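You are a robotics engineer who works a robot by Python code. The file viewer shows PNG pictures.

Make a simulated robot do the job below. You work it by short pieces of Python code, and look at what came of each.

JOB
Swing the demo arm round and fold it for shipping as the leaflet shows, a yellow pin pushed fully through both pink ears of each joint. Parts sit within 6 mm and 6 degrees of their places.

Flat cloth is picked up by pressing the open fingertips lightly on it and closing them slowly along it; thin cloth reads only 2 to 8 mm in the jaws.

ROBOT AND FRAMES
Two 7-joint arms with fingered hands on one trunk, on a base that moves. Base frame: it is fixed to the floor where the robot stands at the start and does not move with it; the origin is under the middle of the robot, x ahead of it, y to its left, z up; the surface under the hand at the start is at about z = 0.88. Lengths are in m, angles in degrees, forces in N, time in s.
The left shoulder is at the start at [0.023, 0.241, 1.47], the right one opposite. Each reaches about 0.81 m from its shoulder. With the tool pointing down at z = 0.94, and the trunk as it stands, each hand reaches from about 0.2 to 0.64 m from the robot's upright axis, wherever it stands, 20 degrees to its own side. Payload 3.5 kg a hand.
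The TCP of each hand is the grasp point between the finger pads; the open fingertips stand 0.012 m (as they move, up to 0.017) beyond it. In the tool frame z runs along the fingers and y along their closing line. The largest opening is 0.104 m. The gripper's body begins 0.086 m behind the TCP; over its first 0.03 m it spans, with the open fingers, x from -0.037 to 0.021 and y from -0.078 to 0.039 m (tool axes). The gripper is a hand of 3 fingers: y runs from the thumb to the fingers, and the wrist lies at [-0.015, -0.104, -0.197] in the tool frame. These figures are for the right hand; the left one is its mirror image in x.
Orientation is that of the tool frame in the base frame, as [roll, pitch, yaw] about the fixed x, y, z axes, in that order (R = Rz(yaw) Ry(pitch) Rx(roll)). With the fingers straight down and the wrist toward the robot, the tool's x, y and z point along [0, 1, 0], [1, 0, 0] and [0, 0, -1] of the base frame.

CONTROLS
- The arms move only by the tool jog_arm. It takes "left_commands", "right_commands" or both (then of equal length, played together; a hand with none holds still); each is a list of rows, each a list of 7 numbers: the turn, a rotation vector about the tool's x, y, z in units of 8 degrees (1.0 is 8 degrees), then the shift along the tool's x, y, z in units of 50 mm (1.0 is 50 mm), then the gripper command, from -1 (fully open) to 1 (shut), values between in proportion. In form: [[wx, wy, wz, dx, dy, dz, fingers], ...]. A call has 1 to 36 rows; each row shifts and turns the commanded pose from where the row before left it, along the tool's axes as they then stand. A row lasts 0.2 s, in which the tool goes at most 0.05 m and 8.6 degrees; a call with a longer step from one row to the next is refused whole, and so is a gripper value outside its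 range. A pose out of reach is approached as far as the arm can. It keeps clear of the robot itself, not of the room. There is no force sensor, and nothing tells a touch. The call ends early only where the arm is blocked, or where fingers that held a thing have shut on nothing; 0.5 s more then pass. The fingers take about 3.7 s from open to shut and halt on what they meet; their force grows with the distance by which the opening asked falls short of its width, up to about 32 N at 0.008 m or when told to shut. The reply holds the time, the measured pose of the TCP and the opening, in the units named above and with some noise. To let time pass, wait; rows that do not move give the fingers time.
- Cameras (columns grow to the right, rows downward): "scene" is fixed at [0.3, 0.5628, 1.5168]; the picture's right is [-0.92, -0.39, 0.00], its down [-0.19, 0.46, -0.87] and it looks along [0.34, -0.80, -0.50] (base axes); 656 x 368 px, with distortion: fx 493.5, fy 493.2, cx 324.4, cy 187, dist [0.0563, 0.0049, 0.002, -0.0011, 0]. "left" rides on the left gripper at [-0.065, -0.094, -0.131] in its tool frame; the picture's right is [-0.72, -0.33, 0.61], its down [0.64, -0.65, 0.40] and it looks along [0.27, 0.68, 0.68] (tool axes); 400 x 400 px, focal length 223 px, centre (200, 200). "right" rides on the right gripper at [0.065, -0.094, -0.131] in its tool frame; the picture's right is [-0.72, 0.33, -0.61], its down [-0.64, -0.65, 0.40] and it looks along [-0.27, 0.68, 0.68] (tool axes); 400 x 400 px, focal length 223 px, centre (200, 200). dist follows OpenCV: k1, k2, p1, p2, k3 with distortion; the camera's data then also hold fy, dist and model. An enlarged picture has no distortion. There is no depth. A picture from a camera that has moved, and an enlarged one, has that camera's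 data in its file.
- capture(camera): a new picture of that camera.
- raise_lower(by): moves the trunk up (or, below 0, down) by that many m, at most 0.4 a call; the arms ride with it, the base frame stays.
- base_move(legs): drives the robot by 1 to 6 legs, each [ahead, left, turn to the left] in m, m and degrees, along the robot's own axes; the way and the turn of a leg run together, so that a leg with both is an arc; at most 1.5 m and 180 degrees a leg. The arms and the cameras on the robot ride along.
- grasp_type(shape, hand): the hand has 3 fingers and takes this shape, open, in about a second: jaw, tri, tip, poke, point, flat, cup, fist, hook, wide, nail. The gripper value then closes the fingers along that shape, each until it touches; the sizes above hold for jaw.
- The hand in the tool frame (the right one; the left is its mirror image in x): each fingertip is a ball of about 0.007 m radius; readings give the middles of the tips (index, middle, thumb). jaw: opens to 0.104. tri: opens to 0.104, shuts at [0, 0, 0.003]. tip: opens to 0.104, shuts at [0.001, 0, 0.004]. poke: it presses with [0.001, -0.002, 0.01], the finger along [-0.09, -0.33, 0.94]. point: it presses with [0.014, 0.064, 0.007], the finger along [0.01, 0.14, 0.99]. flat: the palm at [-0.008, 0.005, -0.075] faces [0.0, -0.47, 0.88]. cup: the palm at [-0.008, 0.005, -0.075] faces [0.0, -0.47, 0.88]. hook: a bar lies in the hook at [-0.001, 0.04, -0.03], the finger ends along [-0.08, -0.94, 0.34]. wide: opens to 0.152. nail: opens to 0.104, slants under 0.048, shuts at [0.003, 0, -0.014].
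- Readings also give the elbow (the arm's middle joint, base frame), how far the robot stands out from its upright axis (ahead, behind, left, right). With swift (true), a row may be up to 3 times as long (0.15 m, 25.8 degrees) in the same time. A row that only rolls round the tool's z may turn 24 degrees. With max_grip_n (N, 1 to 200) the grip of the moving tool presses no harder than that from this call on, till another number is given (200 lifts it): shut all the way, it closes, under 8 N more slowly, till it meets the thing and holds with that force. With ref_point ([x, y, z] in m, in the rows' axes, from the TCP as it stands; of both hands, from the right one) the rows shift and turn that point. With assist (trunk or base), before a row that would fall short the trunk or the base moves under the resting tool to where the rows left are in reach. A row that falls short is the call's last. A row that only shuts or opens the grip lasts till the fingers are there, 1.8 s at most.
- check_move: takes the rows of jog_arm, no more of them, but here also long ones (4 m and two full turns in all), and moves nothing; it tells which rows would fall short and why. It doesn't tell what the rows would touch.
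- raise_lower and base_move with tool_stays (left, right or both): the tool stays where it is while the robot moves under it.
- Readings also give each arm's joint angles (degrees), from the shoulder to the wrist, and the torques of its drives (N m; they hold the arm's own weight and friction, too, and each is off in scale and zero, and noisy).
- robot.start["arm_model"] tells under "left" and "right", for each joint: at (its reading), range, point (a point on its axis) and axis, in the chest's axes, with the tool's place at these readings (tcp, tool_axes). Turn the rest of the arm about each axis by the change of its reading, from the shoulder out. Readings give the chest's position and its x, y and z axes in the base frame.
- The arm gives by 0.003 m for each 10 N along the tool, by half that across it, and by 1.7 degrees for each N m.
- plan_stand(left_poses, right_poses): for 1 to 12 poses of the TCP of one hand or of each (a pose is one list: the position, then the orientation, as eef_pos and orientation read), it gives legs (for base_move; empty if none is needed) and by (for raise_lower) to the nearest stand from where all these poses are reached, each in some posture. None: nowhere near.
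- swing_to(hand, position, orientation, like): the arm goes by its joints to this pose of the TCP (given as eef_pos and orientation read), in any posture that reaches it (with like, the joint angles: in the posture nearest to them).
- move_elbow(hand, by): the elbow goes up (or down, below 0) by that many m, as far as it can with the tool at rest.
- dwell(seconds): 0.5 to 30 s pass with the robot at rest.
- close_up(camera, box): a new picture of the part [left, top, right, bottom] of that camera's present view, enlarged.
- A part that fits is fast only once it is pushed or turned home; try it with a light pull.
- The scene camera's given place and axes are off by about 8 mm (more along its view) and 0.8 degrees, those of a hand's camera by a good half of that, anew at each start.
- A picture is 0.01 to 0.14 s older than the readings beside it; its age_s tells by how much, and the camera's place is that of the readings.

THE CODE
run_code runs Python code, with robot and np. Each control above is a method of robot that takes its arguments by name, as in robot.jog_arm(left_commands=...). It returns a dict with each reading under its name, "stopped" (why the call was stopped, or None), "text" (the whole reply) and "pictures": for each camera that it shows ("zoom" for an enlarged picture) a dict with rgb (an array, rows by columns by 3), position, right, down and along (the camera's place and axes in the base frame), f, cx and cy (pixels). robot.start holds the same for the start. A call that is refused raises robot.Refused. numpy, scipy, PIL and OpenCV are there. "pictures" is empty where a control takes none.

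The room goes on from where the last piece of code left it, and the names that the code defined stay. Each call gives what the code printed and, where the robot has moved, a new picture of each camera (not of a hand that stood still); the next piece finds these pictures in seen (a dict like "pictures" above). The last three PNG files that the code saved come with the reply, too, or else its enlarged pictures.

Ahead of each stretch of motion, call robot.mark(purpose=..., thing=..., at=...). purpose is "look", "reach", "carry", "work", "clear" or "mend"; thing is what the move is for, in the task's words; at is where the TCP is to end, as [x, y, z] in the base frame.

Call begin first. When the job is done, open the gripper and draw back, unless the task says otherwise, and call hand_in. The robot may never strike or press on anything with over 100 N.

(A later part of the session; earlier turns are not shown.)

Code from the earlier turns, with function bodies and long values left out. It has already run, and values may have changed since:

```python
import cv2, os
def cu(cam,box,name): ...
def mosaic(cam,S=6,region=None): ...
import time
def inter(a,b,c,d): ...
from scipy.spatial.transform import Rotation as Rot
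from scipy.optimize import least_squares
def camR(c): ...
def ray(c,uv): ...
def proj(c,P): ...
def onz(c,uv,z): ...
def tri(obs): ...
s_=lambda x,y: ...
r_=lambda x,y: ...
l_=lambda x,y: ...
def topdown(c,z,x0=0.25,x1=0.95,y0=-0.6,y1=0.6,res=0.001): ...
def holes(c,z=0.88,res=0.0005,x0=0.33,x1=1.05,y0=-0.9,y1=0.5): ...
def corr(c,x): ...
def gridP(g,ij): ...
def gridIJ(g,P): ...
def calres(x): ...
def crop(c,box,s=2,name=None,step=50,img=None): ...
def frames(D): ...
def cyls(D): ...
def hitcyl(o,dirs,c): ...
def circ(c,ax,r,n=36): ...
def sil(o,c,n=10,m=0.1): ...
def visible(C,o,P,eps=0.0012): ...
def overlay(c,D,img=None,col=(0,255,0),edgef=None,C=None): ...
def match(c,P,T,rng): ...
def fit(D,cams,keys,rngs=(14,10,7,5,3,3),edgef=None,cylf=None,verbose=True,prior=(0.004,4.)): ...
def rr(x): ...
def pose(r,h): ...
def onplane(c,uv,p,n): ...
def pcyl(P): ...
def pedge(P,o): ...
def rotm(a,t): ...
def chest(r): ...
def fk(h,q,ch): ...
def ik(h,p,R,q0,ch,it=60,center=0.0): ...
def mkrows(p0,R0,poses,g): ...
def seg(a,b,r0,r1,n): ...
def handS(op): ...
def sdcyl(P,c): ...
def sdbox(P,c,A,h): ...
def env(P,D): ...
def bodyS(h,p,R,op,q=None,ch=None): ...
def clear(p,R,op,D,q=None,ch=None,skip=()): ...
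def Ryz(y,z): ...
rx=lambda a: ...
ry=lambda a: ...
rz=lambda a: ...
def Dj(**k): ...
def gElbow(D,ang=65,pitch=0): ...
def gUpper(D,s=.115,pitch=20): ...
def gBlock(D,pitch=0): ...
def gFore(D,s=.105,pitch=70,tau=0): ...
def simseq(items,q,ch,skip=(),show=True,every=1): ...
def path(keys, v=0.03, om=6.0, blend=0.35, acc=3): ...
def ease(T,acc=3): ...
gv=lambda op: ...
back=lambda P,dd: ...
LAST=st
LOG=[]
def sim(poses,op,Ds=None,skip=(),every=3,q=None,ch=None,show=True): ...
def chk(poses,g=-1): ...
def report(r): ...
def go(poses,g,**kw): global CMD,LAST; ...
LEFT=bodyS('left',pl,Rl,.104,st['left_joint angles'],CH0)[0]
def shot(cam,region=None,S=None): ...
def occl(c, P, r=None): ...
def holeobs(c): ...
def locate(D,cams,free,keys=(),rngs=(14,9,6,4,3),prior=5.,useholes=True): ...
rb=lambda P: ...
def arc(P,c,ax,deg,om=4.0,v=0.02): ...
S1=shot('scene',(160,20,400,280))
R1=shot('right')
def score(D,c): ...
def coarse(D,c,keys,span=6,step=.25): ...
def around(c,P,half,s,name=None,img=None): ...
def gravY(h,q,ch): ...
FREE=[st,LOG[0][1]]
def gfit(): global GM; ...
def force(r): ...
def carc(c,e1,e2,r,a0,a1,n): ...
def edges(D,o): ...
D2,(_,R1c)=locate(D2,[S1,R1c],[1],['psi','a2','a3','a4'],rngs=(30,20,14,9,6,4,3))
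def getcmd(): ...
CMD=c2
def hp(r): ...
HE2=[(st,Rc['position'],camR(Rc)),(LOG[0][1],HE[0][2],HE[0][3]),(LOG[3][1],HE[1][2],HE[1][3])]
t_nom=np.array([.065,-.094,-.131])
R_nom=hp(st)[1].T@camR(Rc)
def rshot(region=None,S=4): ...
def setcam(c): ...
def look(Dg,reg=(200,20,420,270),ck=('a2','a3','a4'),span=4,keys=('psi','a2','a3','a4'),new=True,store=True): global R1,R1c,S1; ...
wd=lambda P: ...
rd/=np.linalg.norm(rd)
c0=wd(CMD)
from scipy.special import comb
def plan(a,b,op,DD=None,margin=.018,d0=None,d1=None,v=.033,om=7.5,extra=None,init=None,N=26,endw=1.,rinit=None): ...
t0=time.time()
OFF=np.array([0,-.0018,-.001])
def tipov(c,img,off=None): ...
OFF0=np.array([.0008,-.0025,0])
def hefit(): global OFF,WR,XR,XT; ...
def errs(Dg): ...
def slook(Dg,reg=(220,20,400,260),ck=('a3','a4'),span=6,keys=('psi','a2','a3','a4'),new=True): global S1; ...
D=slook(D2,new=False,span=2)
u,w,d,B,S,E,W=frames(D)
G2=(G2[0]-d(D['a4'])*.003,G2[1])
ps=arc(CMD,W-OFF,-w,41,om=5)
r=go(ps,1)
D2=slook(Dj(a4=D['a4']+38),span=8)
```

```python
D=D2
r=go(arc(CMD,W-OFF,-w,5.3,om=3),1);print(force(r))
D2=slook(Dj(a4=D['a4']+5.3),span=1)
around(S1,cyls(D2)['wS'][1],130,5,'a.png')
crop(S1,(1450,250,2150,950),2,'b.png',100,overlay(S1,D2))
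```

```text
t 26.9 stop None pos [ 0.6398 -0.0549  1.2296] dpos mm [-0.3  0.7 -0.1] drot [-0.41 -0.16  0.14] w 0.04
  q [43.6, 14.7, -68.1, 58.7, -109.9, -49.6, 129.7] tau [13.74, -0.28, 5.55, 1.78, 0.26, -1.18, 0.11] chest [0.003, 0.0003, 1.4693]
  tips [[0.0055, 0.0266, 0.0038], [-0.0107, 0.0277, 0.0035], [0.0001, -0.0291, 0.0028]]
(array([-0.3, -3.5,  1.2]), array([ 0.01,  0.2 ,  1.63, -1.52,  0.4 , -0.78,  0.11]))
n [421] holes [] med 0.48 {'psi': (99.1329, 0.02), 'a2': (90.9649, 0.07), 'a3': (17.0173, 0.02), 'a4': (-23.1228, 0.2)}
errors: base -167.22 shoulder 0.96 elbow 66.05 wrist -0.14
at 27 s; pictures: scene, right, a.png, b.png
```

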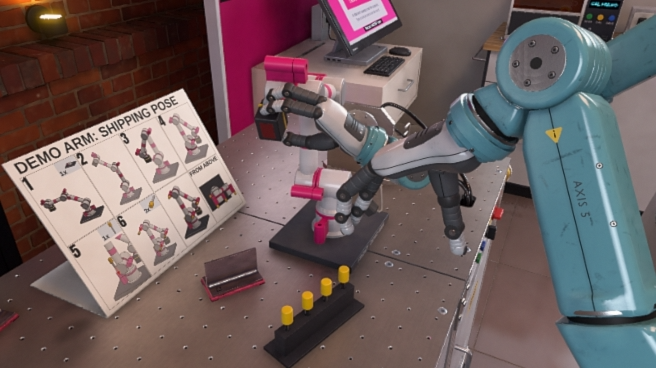

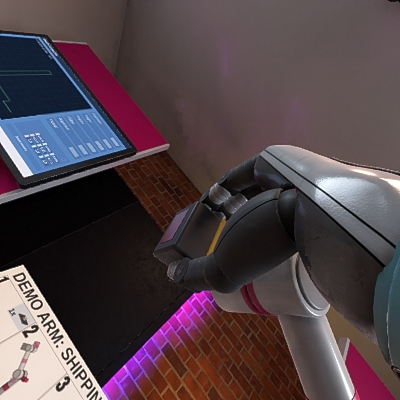

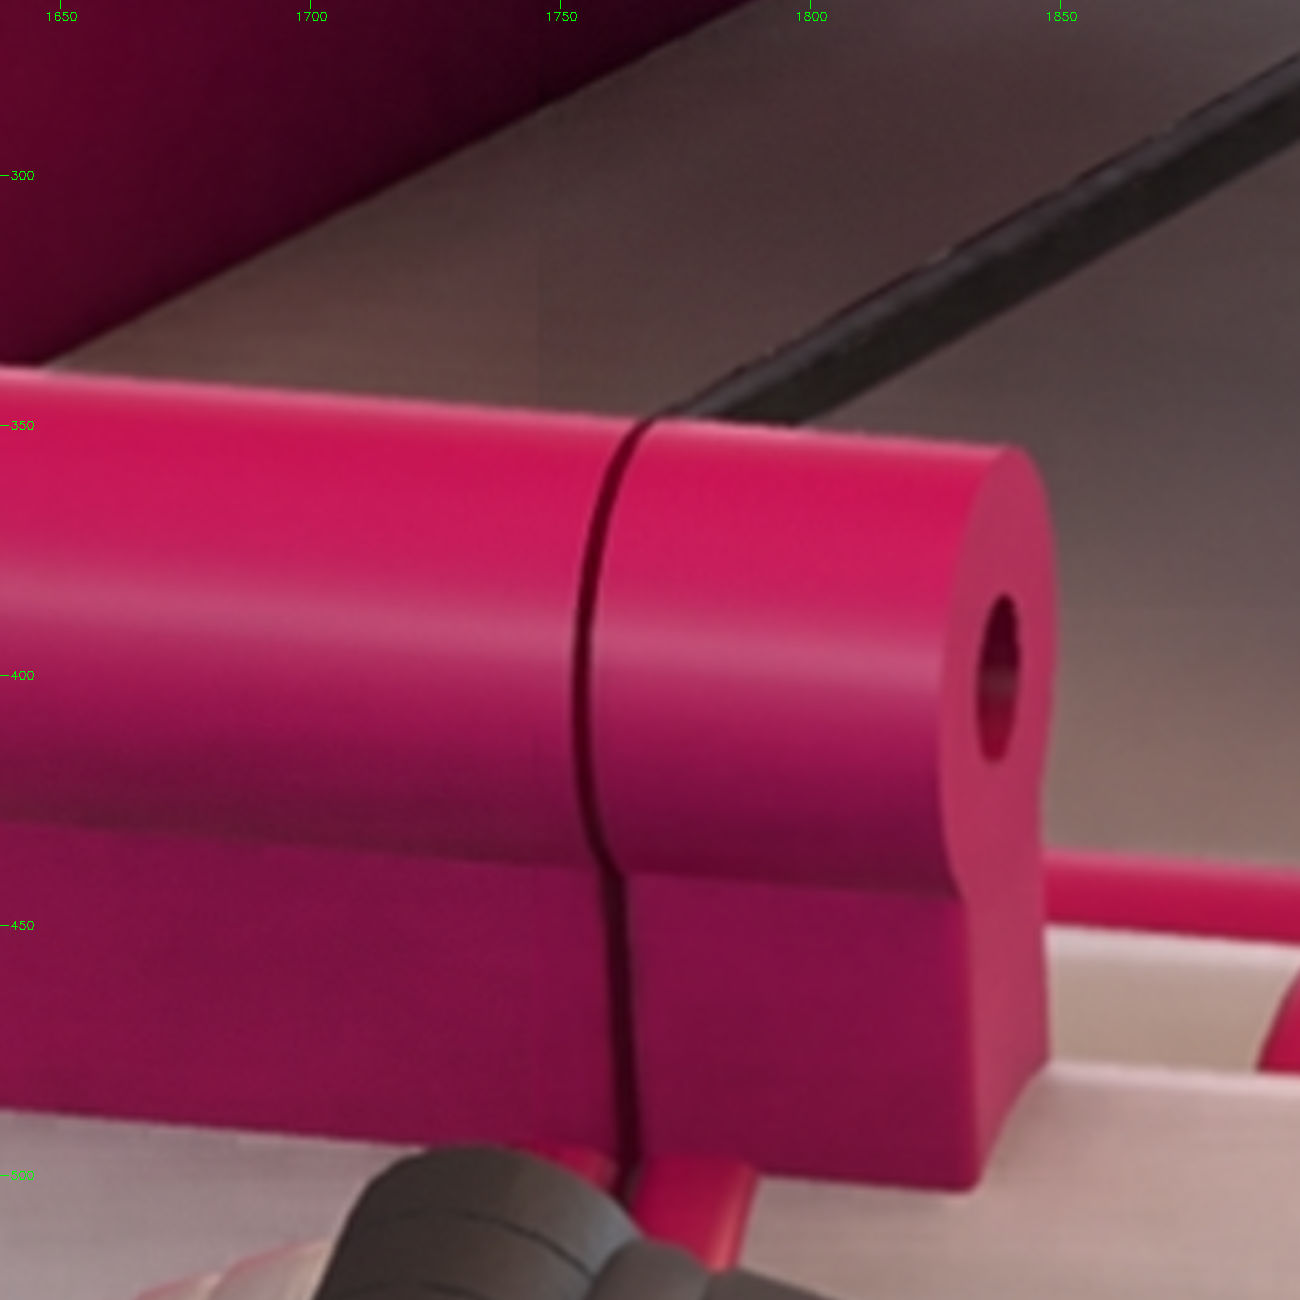

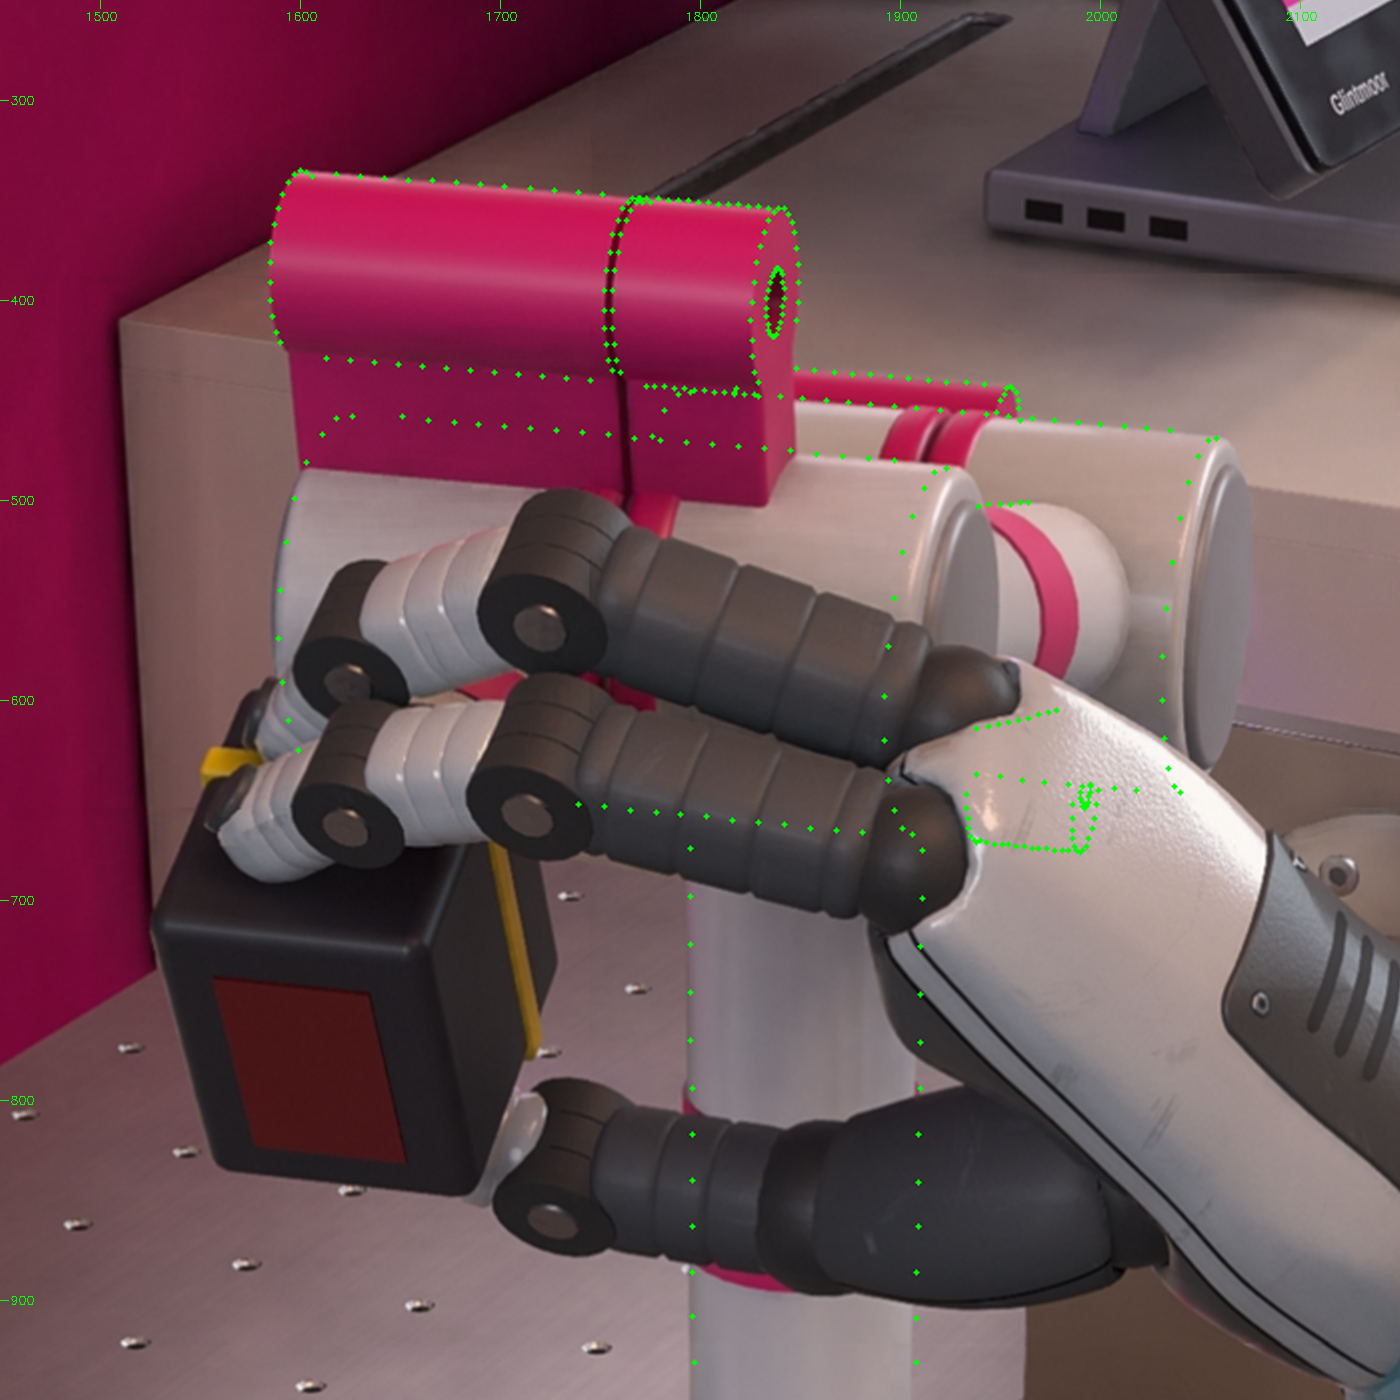

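```python
D=D2;u,w,d,B,S,E,W=frames(D)
robot.mark(purpose='clear',thing='demo arm tool head',at=back(CMD,.06)[0].tolist())
r=go([CMD],gv(.064));FREE.append(LOG[-1][1]);gfit()
D=slook(D,ck=())
SG=.108;PG=82
G3=back(gFore(D,SG,PG),.0035)
ps=plan(wd(CMD),back(G3,.03),.062,d0=-CMD[1][:,2],d1=G3[1][:,2],init=[-.1,-.01,.04])
q=sim(ps,.062,every=2);chk([rb(P) for P in ps])
Ds=[Dj(a2=90,a3=a,a4=a-40) for a in np.linspace(17,-50,15)]+[Dj(a2=90,a3=-50,a4=-90,psi=a) for a in np.linspace(99,199,21)];p7=[gFore(x,SG,PG) for x in Ds];q=sim(p7,.032,Ds,('F',),q=q,every=4)
chk(ps+p7)
```

```text
t 28.3 stop None pos [ 0.6401 -0.0555  1.2303] dpos mm [-0.   0.1  0.6] drot [-0.21 -0.13 -0.06] w 0.0634
  q [43.5, 14.6, -68.0, 58.7, -109.8, -49.7, 129.7] tau [13.61, -1.18, 4.33, 2.25, -0.16, -0.7, 0.01] chest [0.003, -0.0001, 1.4693]
  tips [[0.0063, 0.0389, 0.0038], [-0.0118, 0.0391, 0.0029], [-0.0003, -0.0398, 0.0035]]
n [421] holes [] med 0.47 {'psi': (99.1255, 0.02), 'a2': (90.963, 0.07), 'a3': (17.0124, 0.02), 'a4': (-23.1096, 0.2)}
errors: base -167.22 shoulder 0.96 elbow 66.05 wrist -0.12
0 [ 0.634 -0.059  1.23 ] [  42.   16.  -67.   63. -108.  -48.  127.] err 0.0 reach 0.525 (0.0046, 'blk', 'th')
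2 [ 0.6   -0.071  1.24 ] [ 33.  23. -57.  85. -91. -36. 108.] err 0.0 reach 0.467 (0.019, 'blk', 'mid')
4 [ 0.569 -0.098  1.26 ] [ 30.  31. -51. 105. -52. -35.  77.] err 0.0 reach 0.399 (0.0158, 'wS', 'mid')
6 [ 0.557 -0.129  1.275] [ 37.  41. -54. 115. -20. -44.  66.] err 0.0 reach 0.361 (0.0193, 'W', 'mid')
8 [ 0.566 -0.158  1.281] [ 48.  47. -56. 114.   7. -47.  61.] err 0.0 reach 0.365 (0.0177, 'wS', 'idx')
10 [ 0.59  -0.181  1.28 ] [ 59.  47. -59. 103.  34. -47.  52.] err 0.0 reach 0.406 (0.0296, 'F', 'idx')
12 [ 0.614 -0.193  1.272] [ 68.  43. -62.  87.  56. -51.  39.] err 0.0 reach 0.46 (0.0288, 'F', 'idx')
14 [ 0.618 -0.193  1.267] [ 70.  40. -63.  81.  63. -54.  35.] err 0.0 reach 0.479 (0.0251, 'F', 'mid')
rows 15 worst (0.0046, 'blk', 'th') ikerr 0.0
every row is in reach
0 [ 0.62  -0.18   1.235] [ 67.  38. -64.  79.  60. -50.  37.] err 0.0 reach 0.484 (0.0236, 'W', 'idx')
4 [ 0.62  -0.175  1.2  ] [ 69.  33. -72.  81.  40. -58.  43.] err 0.0 reach 0.478 (0.0236, 'W', 'idx')
8 [ 0.621 -0.182  1.164] [ 69.  26. -81.  78.  25. -66.  45.] err 0.0 reach 0.487 (0.0236, 'W', 'idx')
12 [ 0.624 -0.2    1.134] [ 68.  20. -89.  70.  12. -72.  44.] err 0.0 reach 0.507 (0.0236, 'W', 'idx')
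16 [ 0.62  -0.213  1.121] [ 67.  20. -95.  71.   5. -71.  43.] err 0.0 reach 0.506 (0.0236, 'W', 'idx')
20 [ 0.596 -0.22   1.121] [ 68.  35. -99.  89.  -1. -57.  41.] err 0.0 reach 0.454 (0.0236, 'W', 'idx')
24 [ 0.577 -0.235  1.121] [  69.   48. -103.   95.   -9.  -33.   38.] err 0.0 reach 0.434 (0.0236, 'W', 'idx')
28 [ 0.563 -0.255  1.121] [ 65.  56. -96.  90. -22.  -2.  38.] err 0.0 reach 0.452 (0.0236, 'W', 'idx')
32 [ 0.558 -0.279  1.121] [ 59.  55. -84.  72. -24.  34.  26.] err 0.0 reach 0.502 (0.0236, 'W', 'idx')
35 [ 0.559 -0.297  1.121] [ 62.  46. -83.  48. -25.  63.  17.] err 0.0 reach 0.553 (0.0236, 'W', 'idx')
rows 36 worst (0.0236, 'W', 'idx') ikerr 0.0
every row is in reach
at 28 s; pictures: scene, right, 402_zoom.png, 403_zoom.png, 404_zoom.png
```

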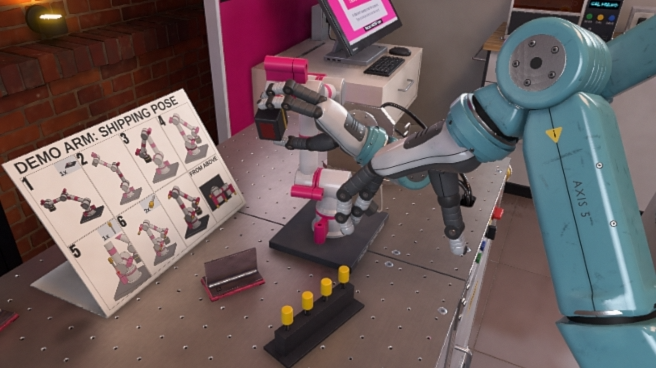

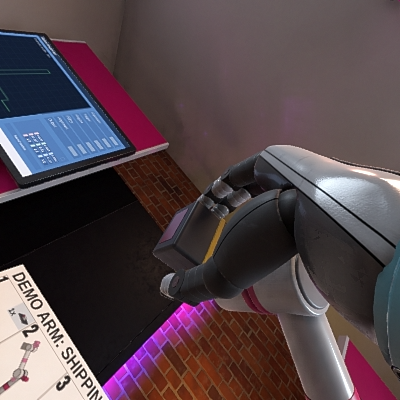

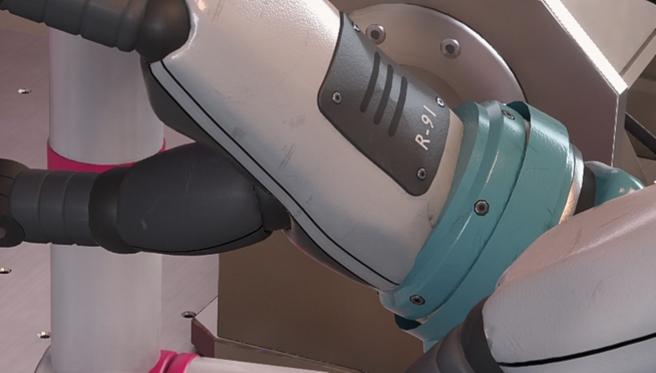

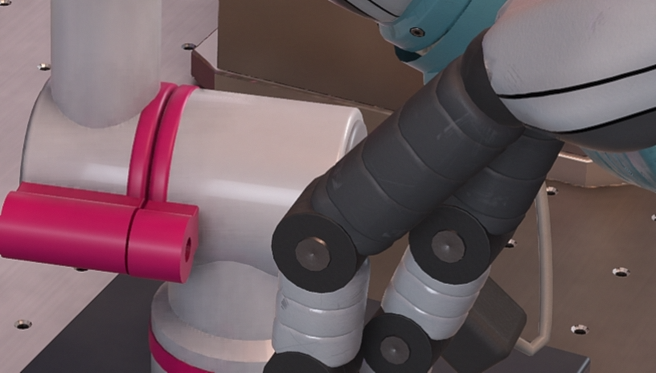

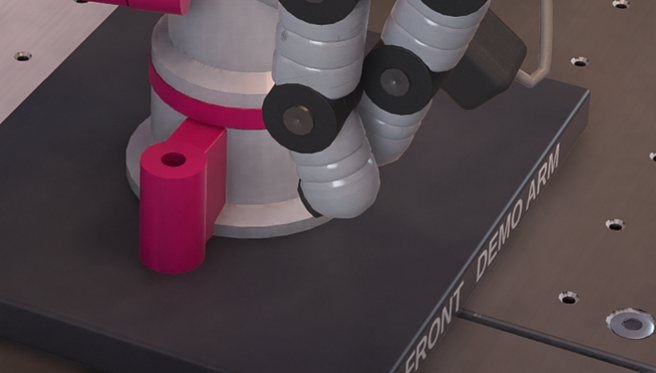

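```python
def plan(a,b,op,DD=None,margin=.018,d0=None,d1=None,v=.033,om=7.5,extra=None,init=None,N=30,endw=1.,rinit=None,lead=.025):
    DD=DD or D;n=5;rv=Rot.from_matrix(a[1].T@b[1]).as_rotvec()
    def basis(t): return np.stack([comb(n,k)*t**k*(1-t)**(n-k) for k in range(n+1)],1)
    t=np.linspace(0,1,N);Bz=basis(t);ops=np.interp(t,np.linspace(0,1,len(np.atleast_1d(op))),np.atleast_1d(op))
    HH=np.array([handS(o)[0] if extra is None else np.vstack([handS(o)[0],extra]) for o in ops])
    lin=np.linspace(0,1,n+1)[:,None];C0=np.hstack([a[0]+(b[0]-a[0])*lin,rv*lin])
    def ev(x,Bz):
        C=C0.copy();C[1:-1]+=x.reshape(-1,6)*[1,1,1,5,5,5];Q=Bz@C;return Q[:,:3],a[1]@Rot.from_rotvec(Q[:,3:]).as_matrix(),Q,C
    def dist(P,R):
        X_=np.einsum('nij,nkj->nki',R,HH[...,:3])+P[:,None];X_=X_.reshape(-1,3);dd=np.min(list(env(X_,DD).values()),0)
        if LEFT is not None: L=LEFT[::2];dd=np.minimum(dd,(np.linalg.norm(X_[:,None]-L[None,:,:3],axis=2)-L[None,:,3]).min(1)-.01)
        return dd.reshape(N,-1)-HH[...,3]
    P,R,_,_=ev(np.zeros(24),Bz);dd=dist(P,R);m0,m1=dd[0].min(),dd[-1].min()
    mg=np.minimum(margin,np.minimum(m0-.001+np.clip(t-.1,0,1)*.08,m1-.001+np.clip(.9-t,0,1)*.08))
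    def res(x):
        P,R,Q,C=ev(x,Bz);Q=Q*[1,1,1,.2,.2,.2];o=[np.diff(Q,axis=0).ravel()*10,np.diff(Q,2,axis=0).ravel()*15,np.sqrt((np.clip(mg[:,None]-dist(P,R),0,None)**2).sum(1)+1e-12)*60]
        if d0 is not None: e=C[1,:3]-C[0,:3];o+=[np.cross(e,d0)*30*endw,[min(0,e@d0-lead)*20*endw],(C[1,3:]-C[0,3:])*6*endw]
        if d1 is not None: e=C[-1,:3]-C[-2,:3];o+=[np.cross(e,d1)*20*endw,[min(0,e@d1-.015)*20*endw],(C[-1,3:]-C[-2,3:])*1.5*endw]
        return np.concatenate(o)
    x0=np.zeros((4,6))
    if init is not None: x0[:,:3]=init
    if rinit is not None: x0[:,3:]=rinit
    s=least_squares(res,x0.ravel(),x_scale=.02,max_nfev=30)
    tt=np.linspace(0,1,400);P,R,Q,_=ev(s.x,basis(tt));dr=np.degrees(Rot.from_matrix(np.einsum('nji,njk->nik',R[:-1],R[1:])).magnitude())
    cum=np.r_[0,np.cumsum(((np.linalg.norm(np.diff(P,axis=0),axis=1)/v)**4+(dr/om)**4)**.25)]
    P,R,_,_=ev(s.x,basis(np.interp(ease(cum[-1])*cum[-1],cum,tt)));return list(zip(P,R))
ps=plan(wd(CMD),back(G3,.03),[.064,.064,.06,.056],d0=-CMD[1][:,2],d1=G3[1][:,2],init=[-.1,-.01,.04],margin=.02)
q=sim(ps,.062,show=False)
robot.mark(purpose='reach',thing='demo arm forearm',at=rb(G3)[0].tolist())
r=go([rb(P) for P in ps],[gv(.064)]*6+[gv(.056)]*(len(ps)-6));FREE.append(LOG[-1][1])
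D2=look(D,ck=());print(hefit())
crop(S1,(1450,150,2250,850),1.6,'a.png',100,tipov(S1,overlay(S1,D2)));crop(R1,(0,400,1400,1600),1.1,'b.png',100,tipov(R1c,overlay(R1c,D2)))
```

```text
rows 15 worst (0.0047, 'blk', 'th') ikerr 0.0
t 31.6 stop None pos [ 0.6183 -0.1904  1.2687] dpos mm [1.  0.4 1.3] drot [-0.23  0.06  0.3 ] w 0.0564
  q [68.2, 39.4, -59.9, 81.1, 61.8, -55.4, 34.5] tau [15.42, 0.91, 6.71, 0.57, -0.04, 0.78, -0.04] chest [0.0031, 0.0, 1.4697]
  tips [[0.0055, 0.0351, 0.0036], [-0.0105, 0.0351, 0.004], [-0.0001, -0.0372, 0.0033]]
n [511, 494] holes [62] med 0.5 {'psi': (99.1545, 0.01), 'a2': (90.8977, 0.02), 'a3': (16.9994, 0.01), 'a4': (-23.2444, 0.06)}
 cam 1 shift mm [ 1.1 -1.6  0.2] rot [ 0.02  0.05 -0.01]
errors: base -167.19 shoulder 0.90 elbow 66.10 wrist -0.24
XT [ 0.0651 -0.1006 -0.1359] OFF [ 0.6181 -2.4175 -0.5435] WR [ 0.1354 -0.0038 -0.1475]
[[-0.1 -1.5  1.5  0.2  0.7 -0.8]
 [-0.5 -0.5 -0.9 -1.5 -0.8  0.4]
 [ 1.3  1.3  0.7  1.   0.7  0.2]
 [ 0.9 -0.8  1.1  0.1 -0.2  0.6]
 [-0.9  1.3 -0.2 -0.1 -0.4 -0. ]]
at 32 s; pictures: scene, right, a.png, b.png
```

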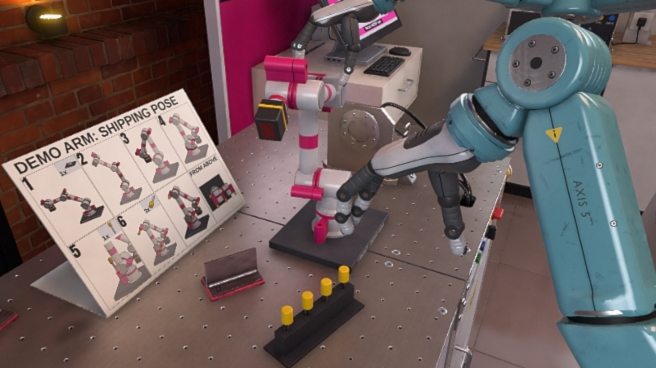

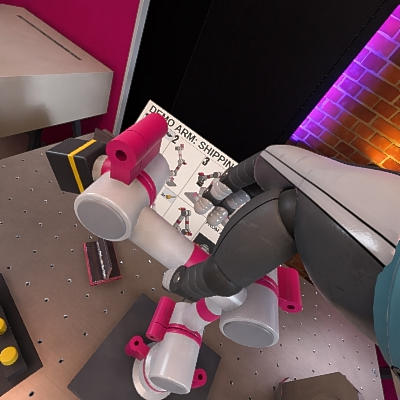

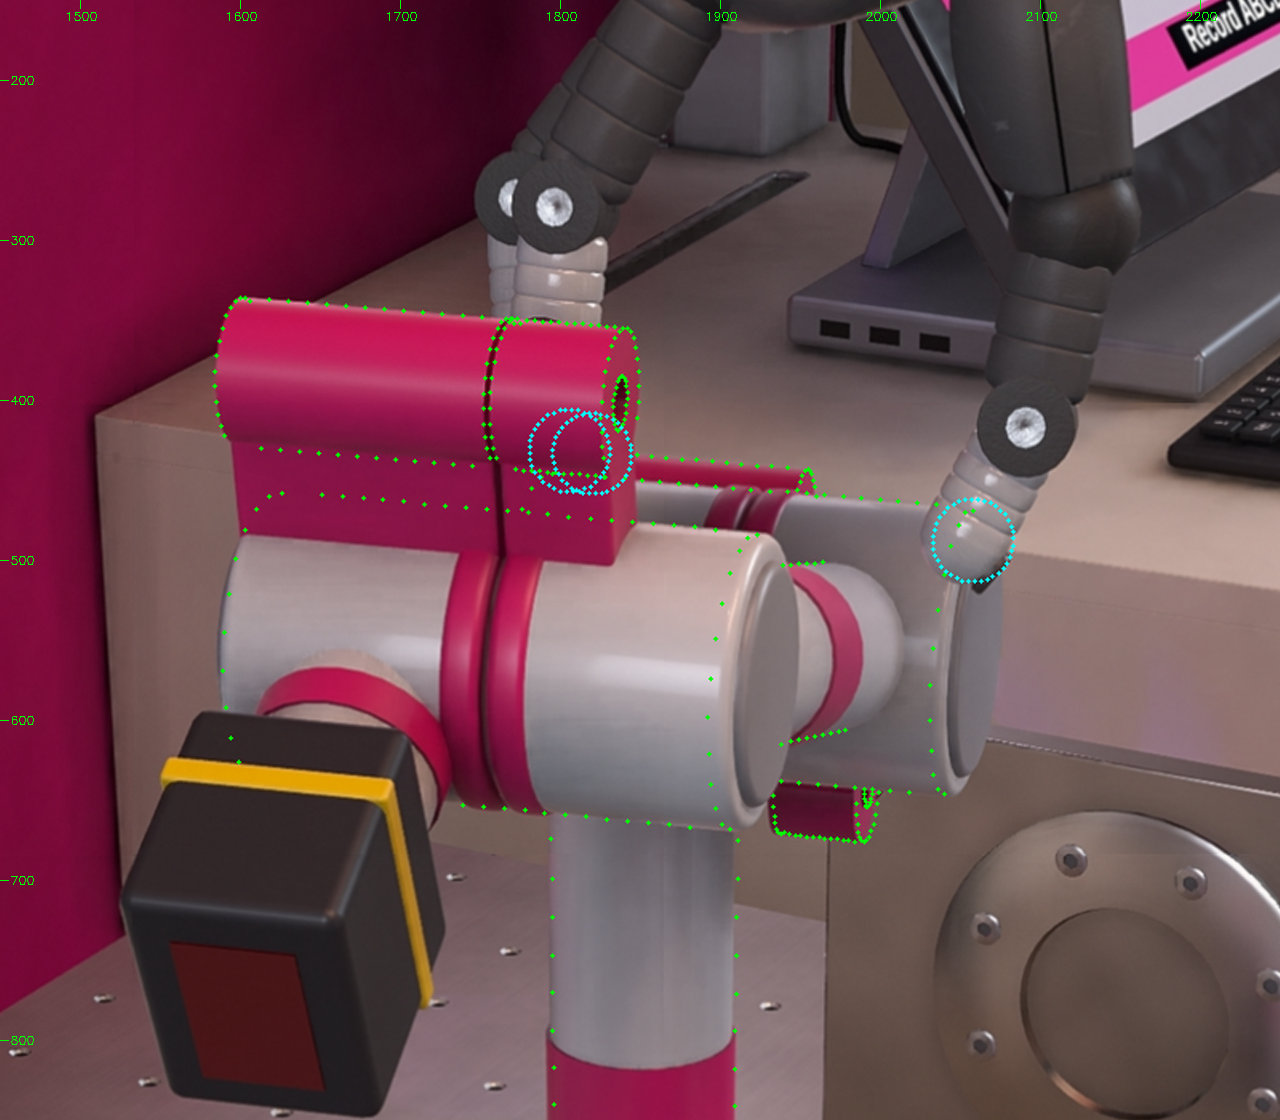

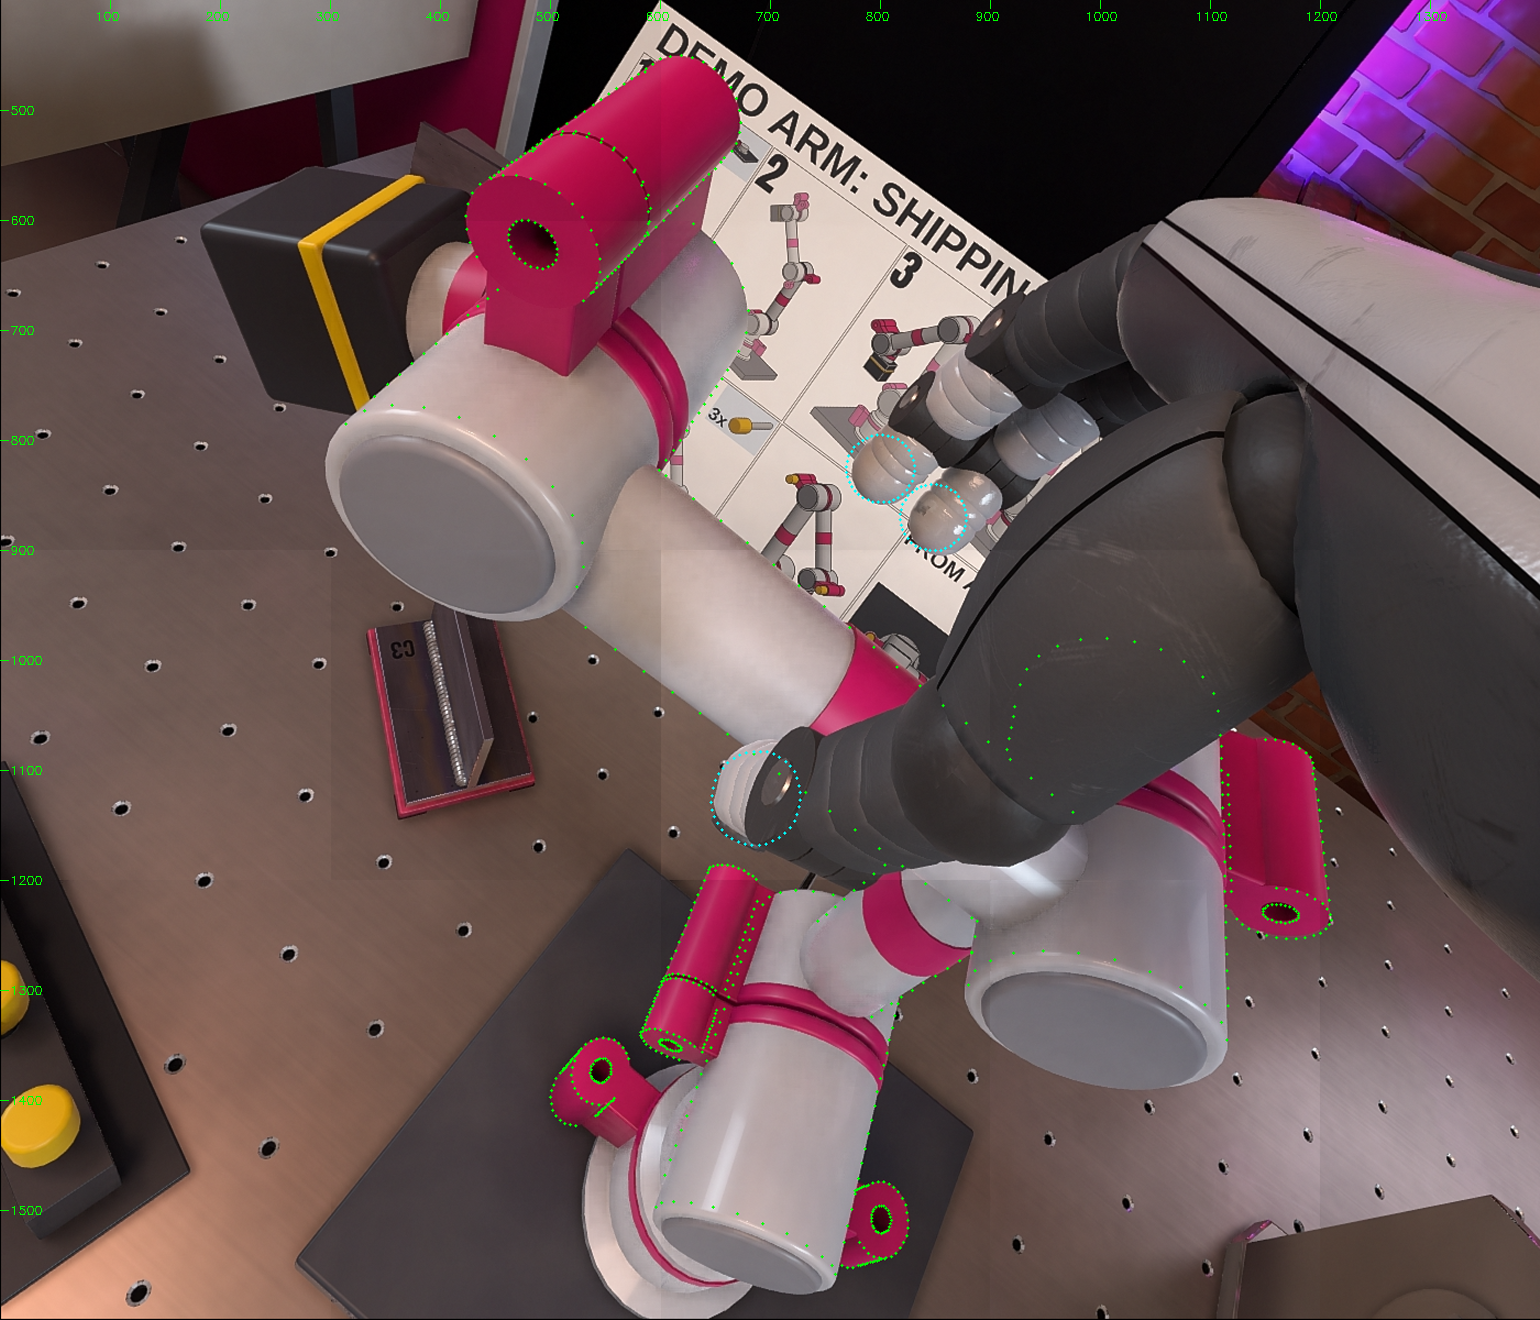

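```python
D=D2;u,w,d,B,S,E,W=frames(D)
def handw(c=None):
    c=c or R1c;R=camR(c)@XR.T;return c['position']-R@XT,R
pw,Rw=handw();OL=pw-CMD[0];print('local offset',OL*1000,(hp(LAST)[0]-CMD[0])*1000)
OL=0.6*OL+0.4*OFF
G3=back(gFore(D,SG,PG),.0035)
ps=path([CMD,(G3[0]-OL,G3[1])],v=.014)
r=go(ps+[ps[-1]],list(np.linspace(gv(.053),gv(.042),len(ps)))+[1],max_grip_n=14);print(force(r))
D2=look(D,ck=())
def tube():
    pw,Rw=handw();print('tube in tool',((gFore(D2,SG)[0]-pw)@Rw*1000).round(1),frames(D2)[2](D2['a3'])@Rw,'hand-cmd in tool',((pw-OFF-CMD[0])@Rw*1000).round(1))
tube()
crop(R1,(0,400,1400,1600),.8,'b.png',100,tipov(R1c,overlay(R1c,D2)))
```

```text
local offset [ 0.5641 -3.1295 -0.8986] [-0.8374  0.5143 -0.4449]
t 34.3 stop None pos [ 0.6201 -0.18    1.2396] dpos mm [0.2 0.9 0.4] drot [-0.41  0.03  0.17] w 0.0273
  q [65.6, 37.6, -60.7, 79.7, 58.8, -52.4, 35.4] tau [14.49, 1.18, 6.19, 1.23, 0.3, 0.57, -0.01] chest [0.0033, -0.0001, 1.4697]
  tips [[0.0058, 0.0195, 0.0039], [-0.0116, 0.0205, 0.0035], [0.0001, -0.021, 0.0026]]
(array([ 0.4,  1.2, -0.7]), array([-0.87, -0.89,  0.34, -0.8 ,  0.38,  0.1 , -0.01]))
n [505, 485] holes [62] med 0.49 {'psi': (99.1455, 0.01), 'a2': (90.943, 0.02), 'a3': (16.9652, 0.01), 'a4': (-23.2808, 0.06)}
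 cam 1 shift mm [ 1.2 -1.   0.4] rot [0.02 0.07 0.02]
errors: base -167.20 shoulder 0.94 elbow 66.02 wrist -0.25
tube in tool [-0.2 -0.6  3.4] [ 1.      0.0012 -0.0034] hand-cmd in tool [-0.4  0.5  0.2]
at 34 s; pictures: scene, right, b.png
```

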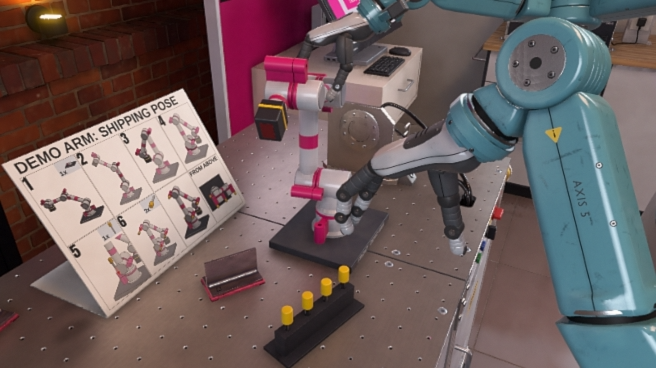

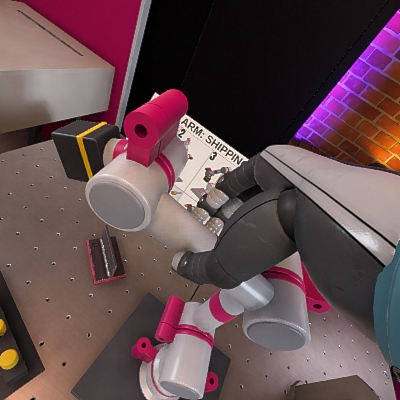

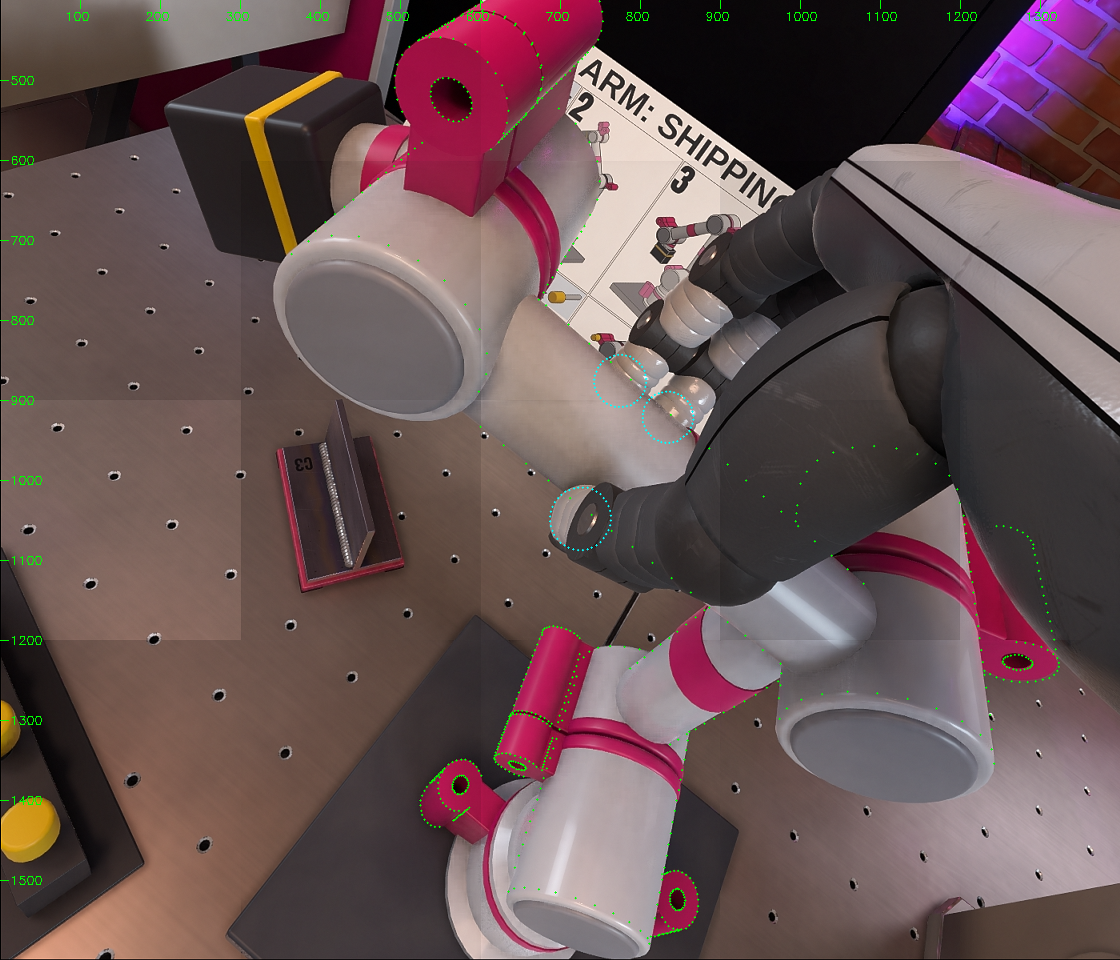

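```python
D=D2;u,w,d,B,S,E,W=frames(D)
def hold(DD,pull=0.,push=0.,lead=0.):
    P=back(gFore(DD,SG+pull,PG),.0035);fr=frames(DD);return P[0]-OL-fr[2](DD['a3']+90)*push+fr[1]*lead,P[1]
def blendJ(a,b,T):
    return [{k:a[k]+(b[k]-a[k])*s for k in a} for s in ease(T)]
def holdJ(j): return hold(Dj(psi=j['psi'],a2=j['a2'],a3=j['a3']),j['pull'],j['push'],j['lead'])
J0=dict(psi=D['psi'],a2=D['a2'],a3=D['a3'],pull=0,push=0,lead=0)
J1={**J0,'a2':90.,'a3':0.,'pull':.004}
robot.mark(purpose='work',thing='demo arm elbow (fold)',at=holdJ({**J1,'a3':-50,'pull':0})[0].tolist())
r=go([holdJ(j) for j in blendJ(J0,J1,4)],1);print(force(r))
D2=look(Dj(a3=2,a4=-38.2,a2=90.5),ck=('a3',));tube()
crop(R1,(0,400,1400,1600),.8,'b.png',100,tipov(R1c,overlay(R1c,D2)))
```

```text
t 36.0 stop None pos [ 0.6212 -0.1704  1.2095] dpos mm [ 3.3 -2.2  1.7] drot [ 0.1   0.02 -0.15] w 0.0272
  q [66.9, 32.4, -67.4, 81.5, 41.0, -59.7, 41.4] tau [13.62, -2.66, 5.0, 2.12, 0.87, 0.94, 0.12] chest [0.0027, -0.0001, 1.4704]
  tips [[0.006, 0.0197, 0.0045], [-0.0116, 0.0205, 0.0035], [0.0007, -0.0219, 0.0037]]
(array([ 1.1,  5.6, -4.3]), array([-2.03, -3.97, -0.84,  0.19,  1.13,  0.59,  0.12]))
n [477] holes [] med 0.49 {'psi': (99.1599, 0.02), 'a2': (89.9281, 0.07), 'a3': (0.8274, 0.03), 'a4': (-39.2858, 0.12)}
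n [472, 477] holes [46] med 0.48 {'psi': (99.1515, 0.01), 'a2': (89.9782, 0.03), 'a3': (0.8035, 0.02), 'a4': (-39.4302, 0.05)}
 cam 1 shift mm [ 1.3 -1.8 -0.2] rot [ 0.04  0.11 -0.11]
errors: base -167.20 shoulder -0.02 elbow 50.83 wrist -0.23
tube in tool [-0.5 -1.   3.2] [ 0.9999 -0.0052 -0.009 ] hand-cmd in tool [-3.8  1.1 -1. ]
at 36 s; pictures: scene, right, b.png
```

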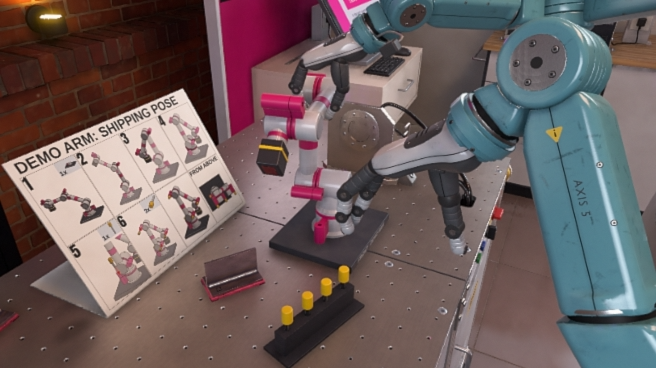

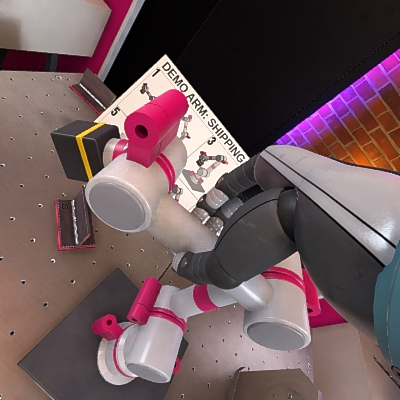

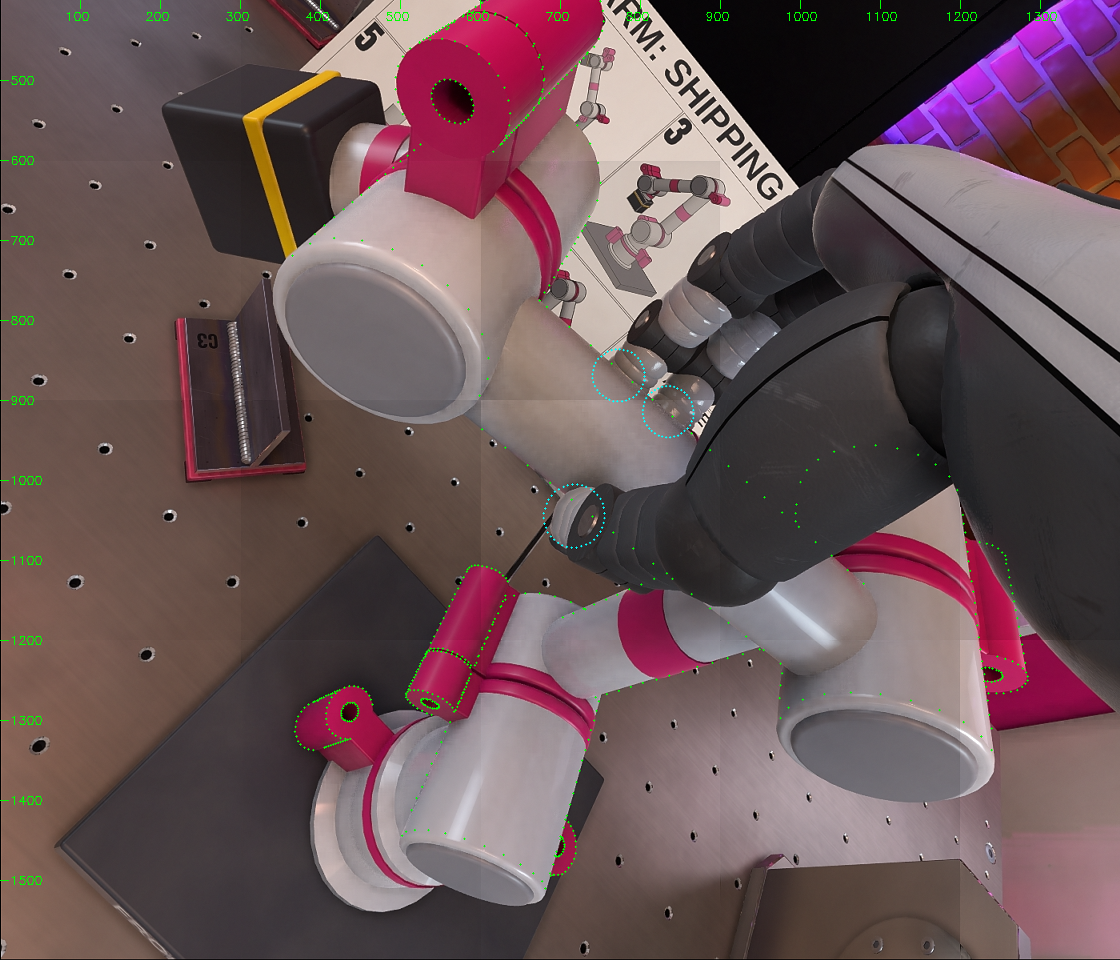

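```python
D=D2
J2={**J1,'a3':-48.5,'pull':-.0005}
js=blendJ({**J1,'pull':-.0005},J2,48.5/4.5)
js=[{**J1,'pull':.001}]+js
r=go([holdJ(j) for j in js],1);print(force(r))
D2=look(Dj(a3=-47.7,a4=-87.9),ck=('a3',));tube()
crop(S1,(1450,250,2350,1450),1.1,'a.png',100,overlay(S1,D2));crop(R1,(0,400,1400,1600),.8,'b.png',100,tipov(R1c,overlay(R1c,D2)))
```

```text
t 39.2 stop None pos [ 0.6242 -0.2023  1.1284] dpos mm [0.3 3.6 2.3] drot [ 0.32 -0.08  0.3 ] w 0.0275
  q [65.5, 16.3, -89.7, 66.6, 5.5, -74.4, 41.8] tau [13.41, 0.4, 4.23, -0.64, -0.28, -0.22, -0.01] chest [0.0032, -0.0001, 1.4683]
  tips [[0.006, 0.0197, 0.0045], [-0.0116, 0.0205, 0.0035], [0.0005, -0.0216, 0.0033]]
(array([ 2.6, -2.6, -4.4]), array([-2.52,  0.6 , -0.67, -1.97,  0.27, -0.12, -0.01]))
n [460] holes [] med 0.47 {'psi': (99.2124, 0.02), 'a2': (89.7528, 0.03), 'a3': (-46.2719, 0.05), 'a4': (-86.4618, 0.1)}
n [448, 381] holes [10] med 0.5 {'psi': (99.1279, 0.02), 'a2': (89.8468, 0.02), 'a3': (-46.513, 0.03), 'a4': (-86.7122, 0.06)}
 cam 1 shift mm [0.7 1.4 1.3] rot [ 0.06  0.05 -0.09]
errors: base -167.22 shoulder -0.15 elbow 3.64 wrist -0.20
tube in tool [ 0.3 -1.   3.2] [ 0.9996  0.0028 -0.027 ] hand-cmd in tool [ 0.4  1.4 -3.4]
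at 39 s; pictures: scene, right, a.png, b.png
```

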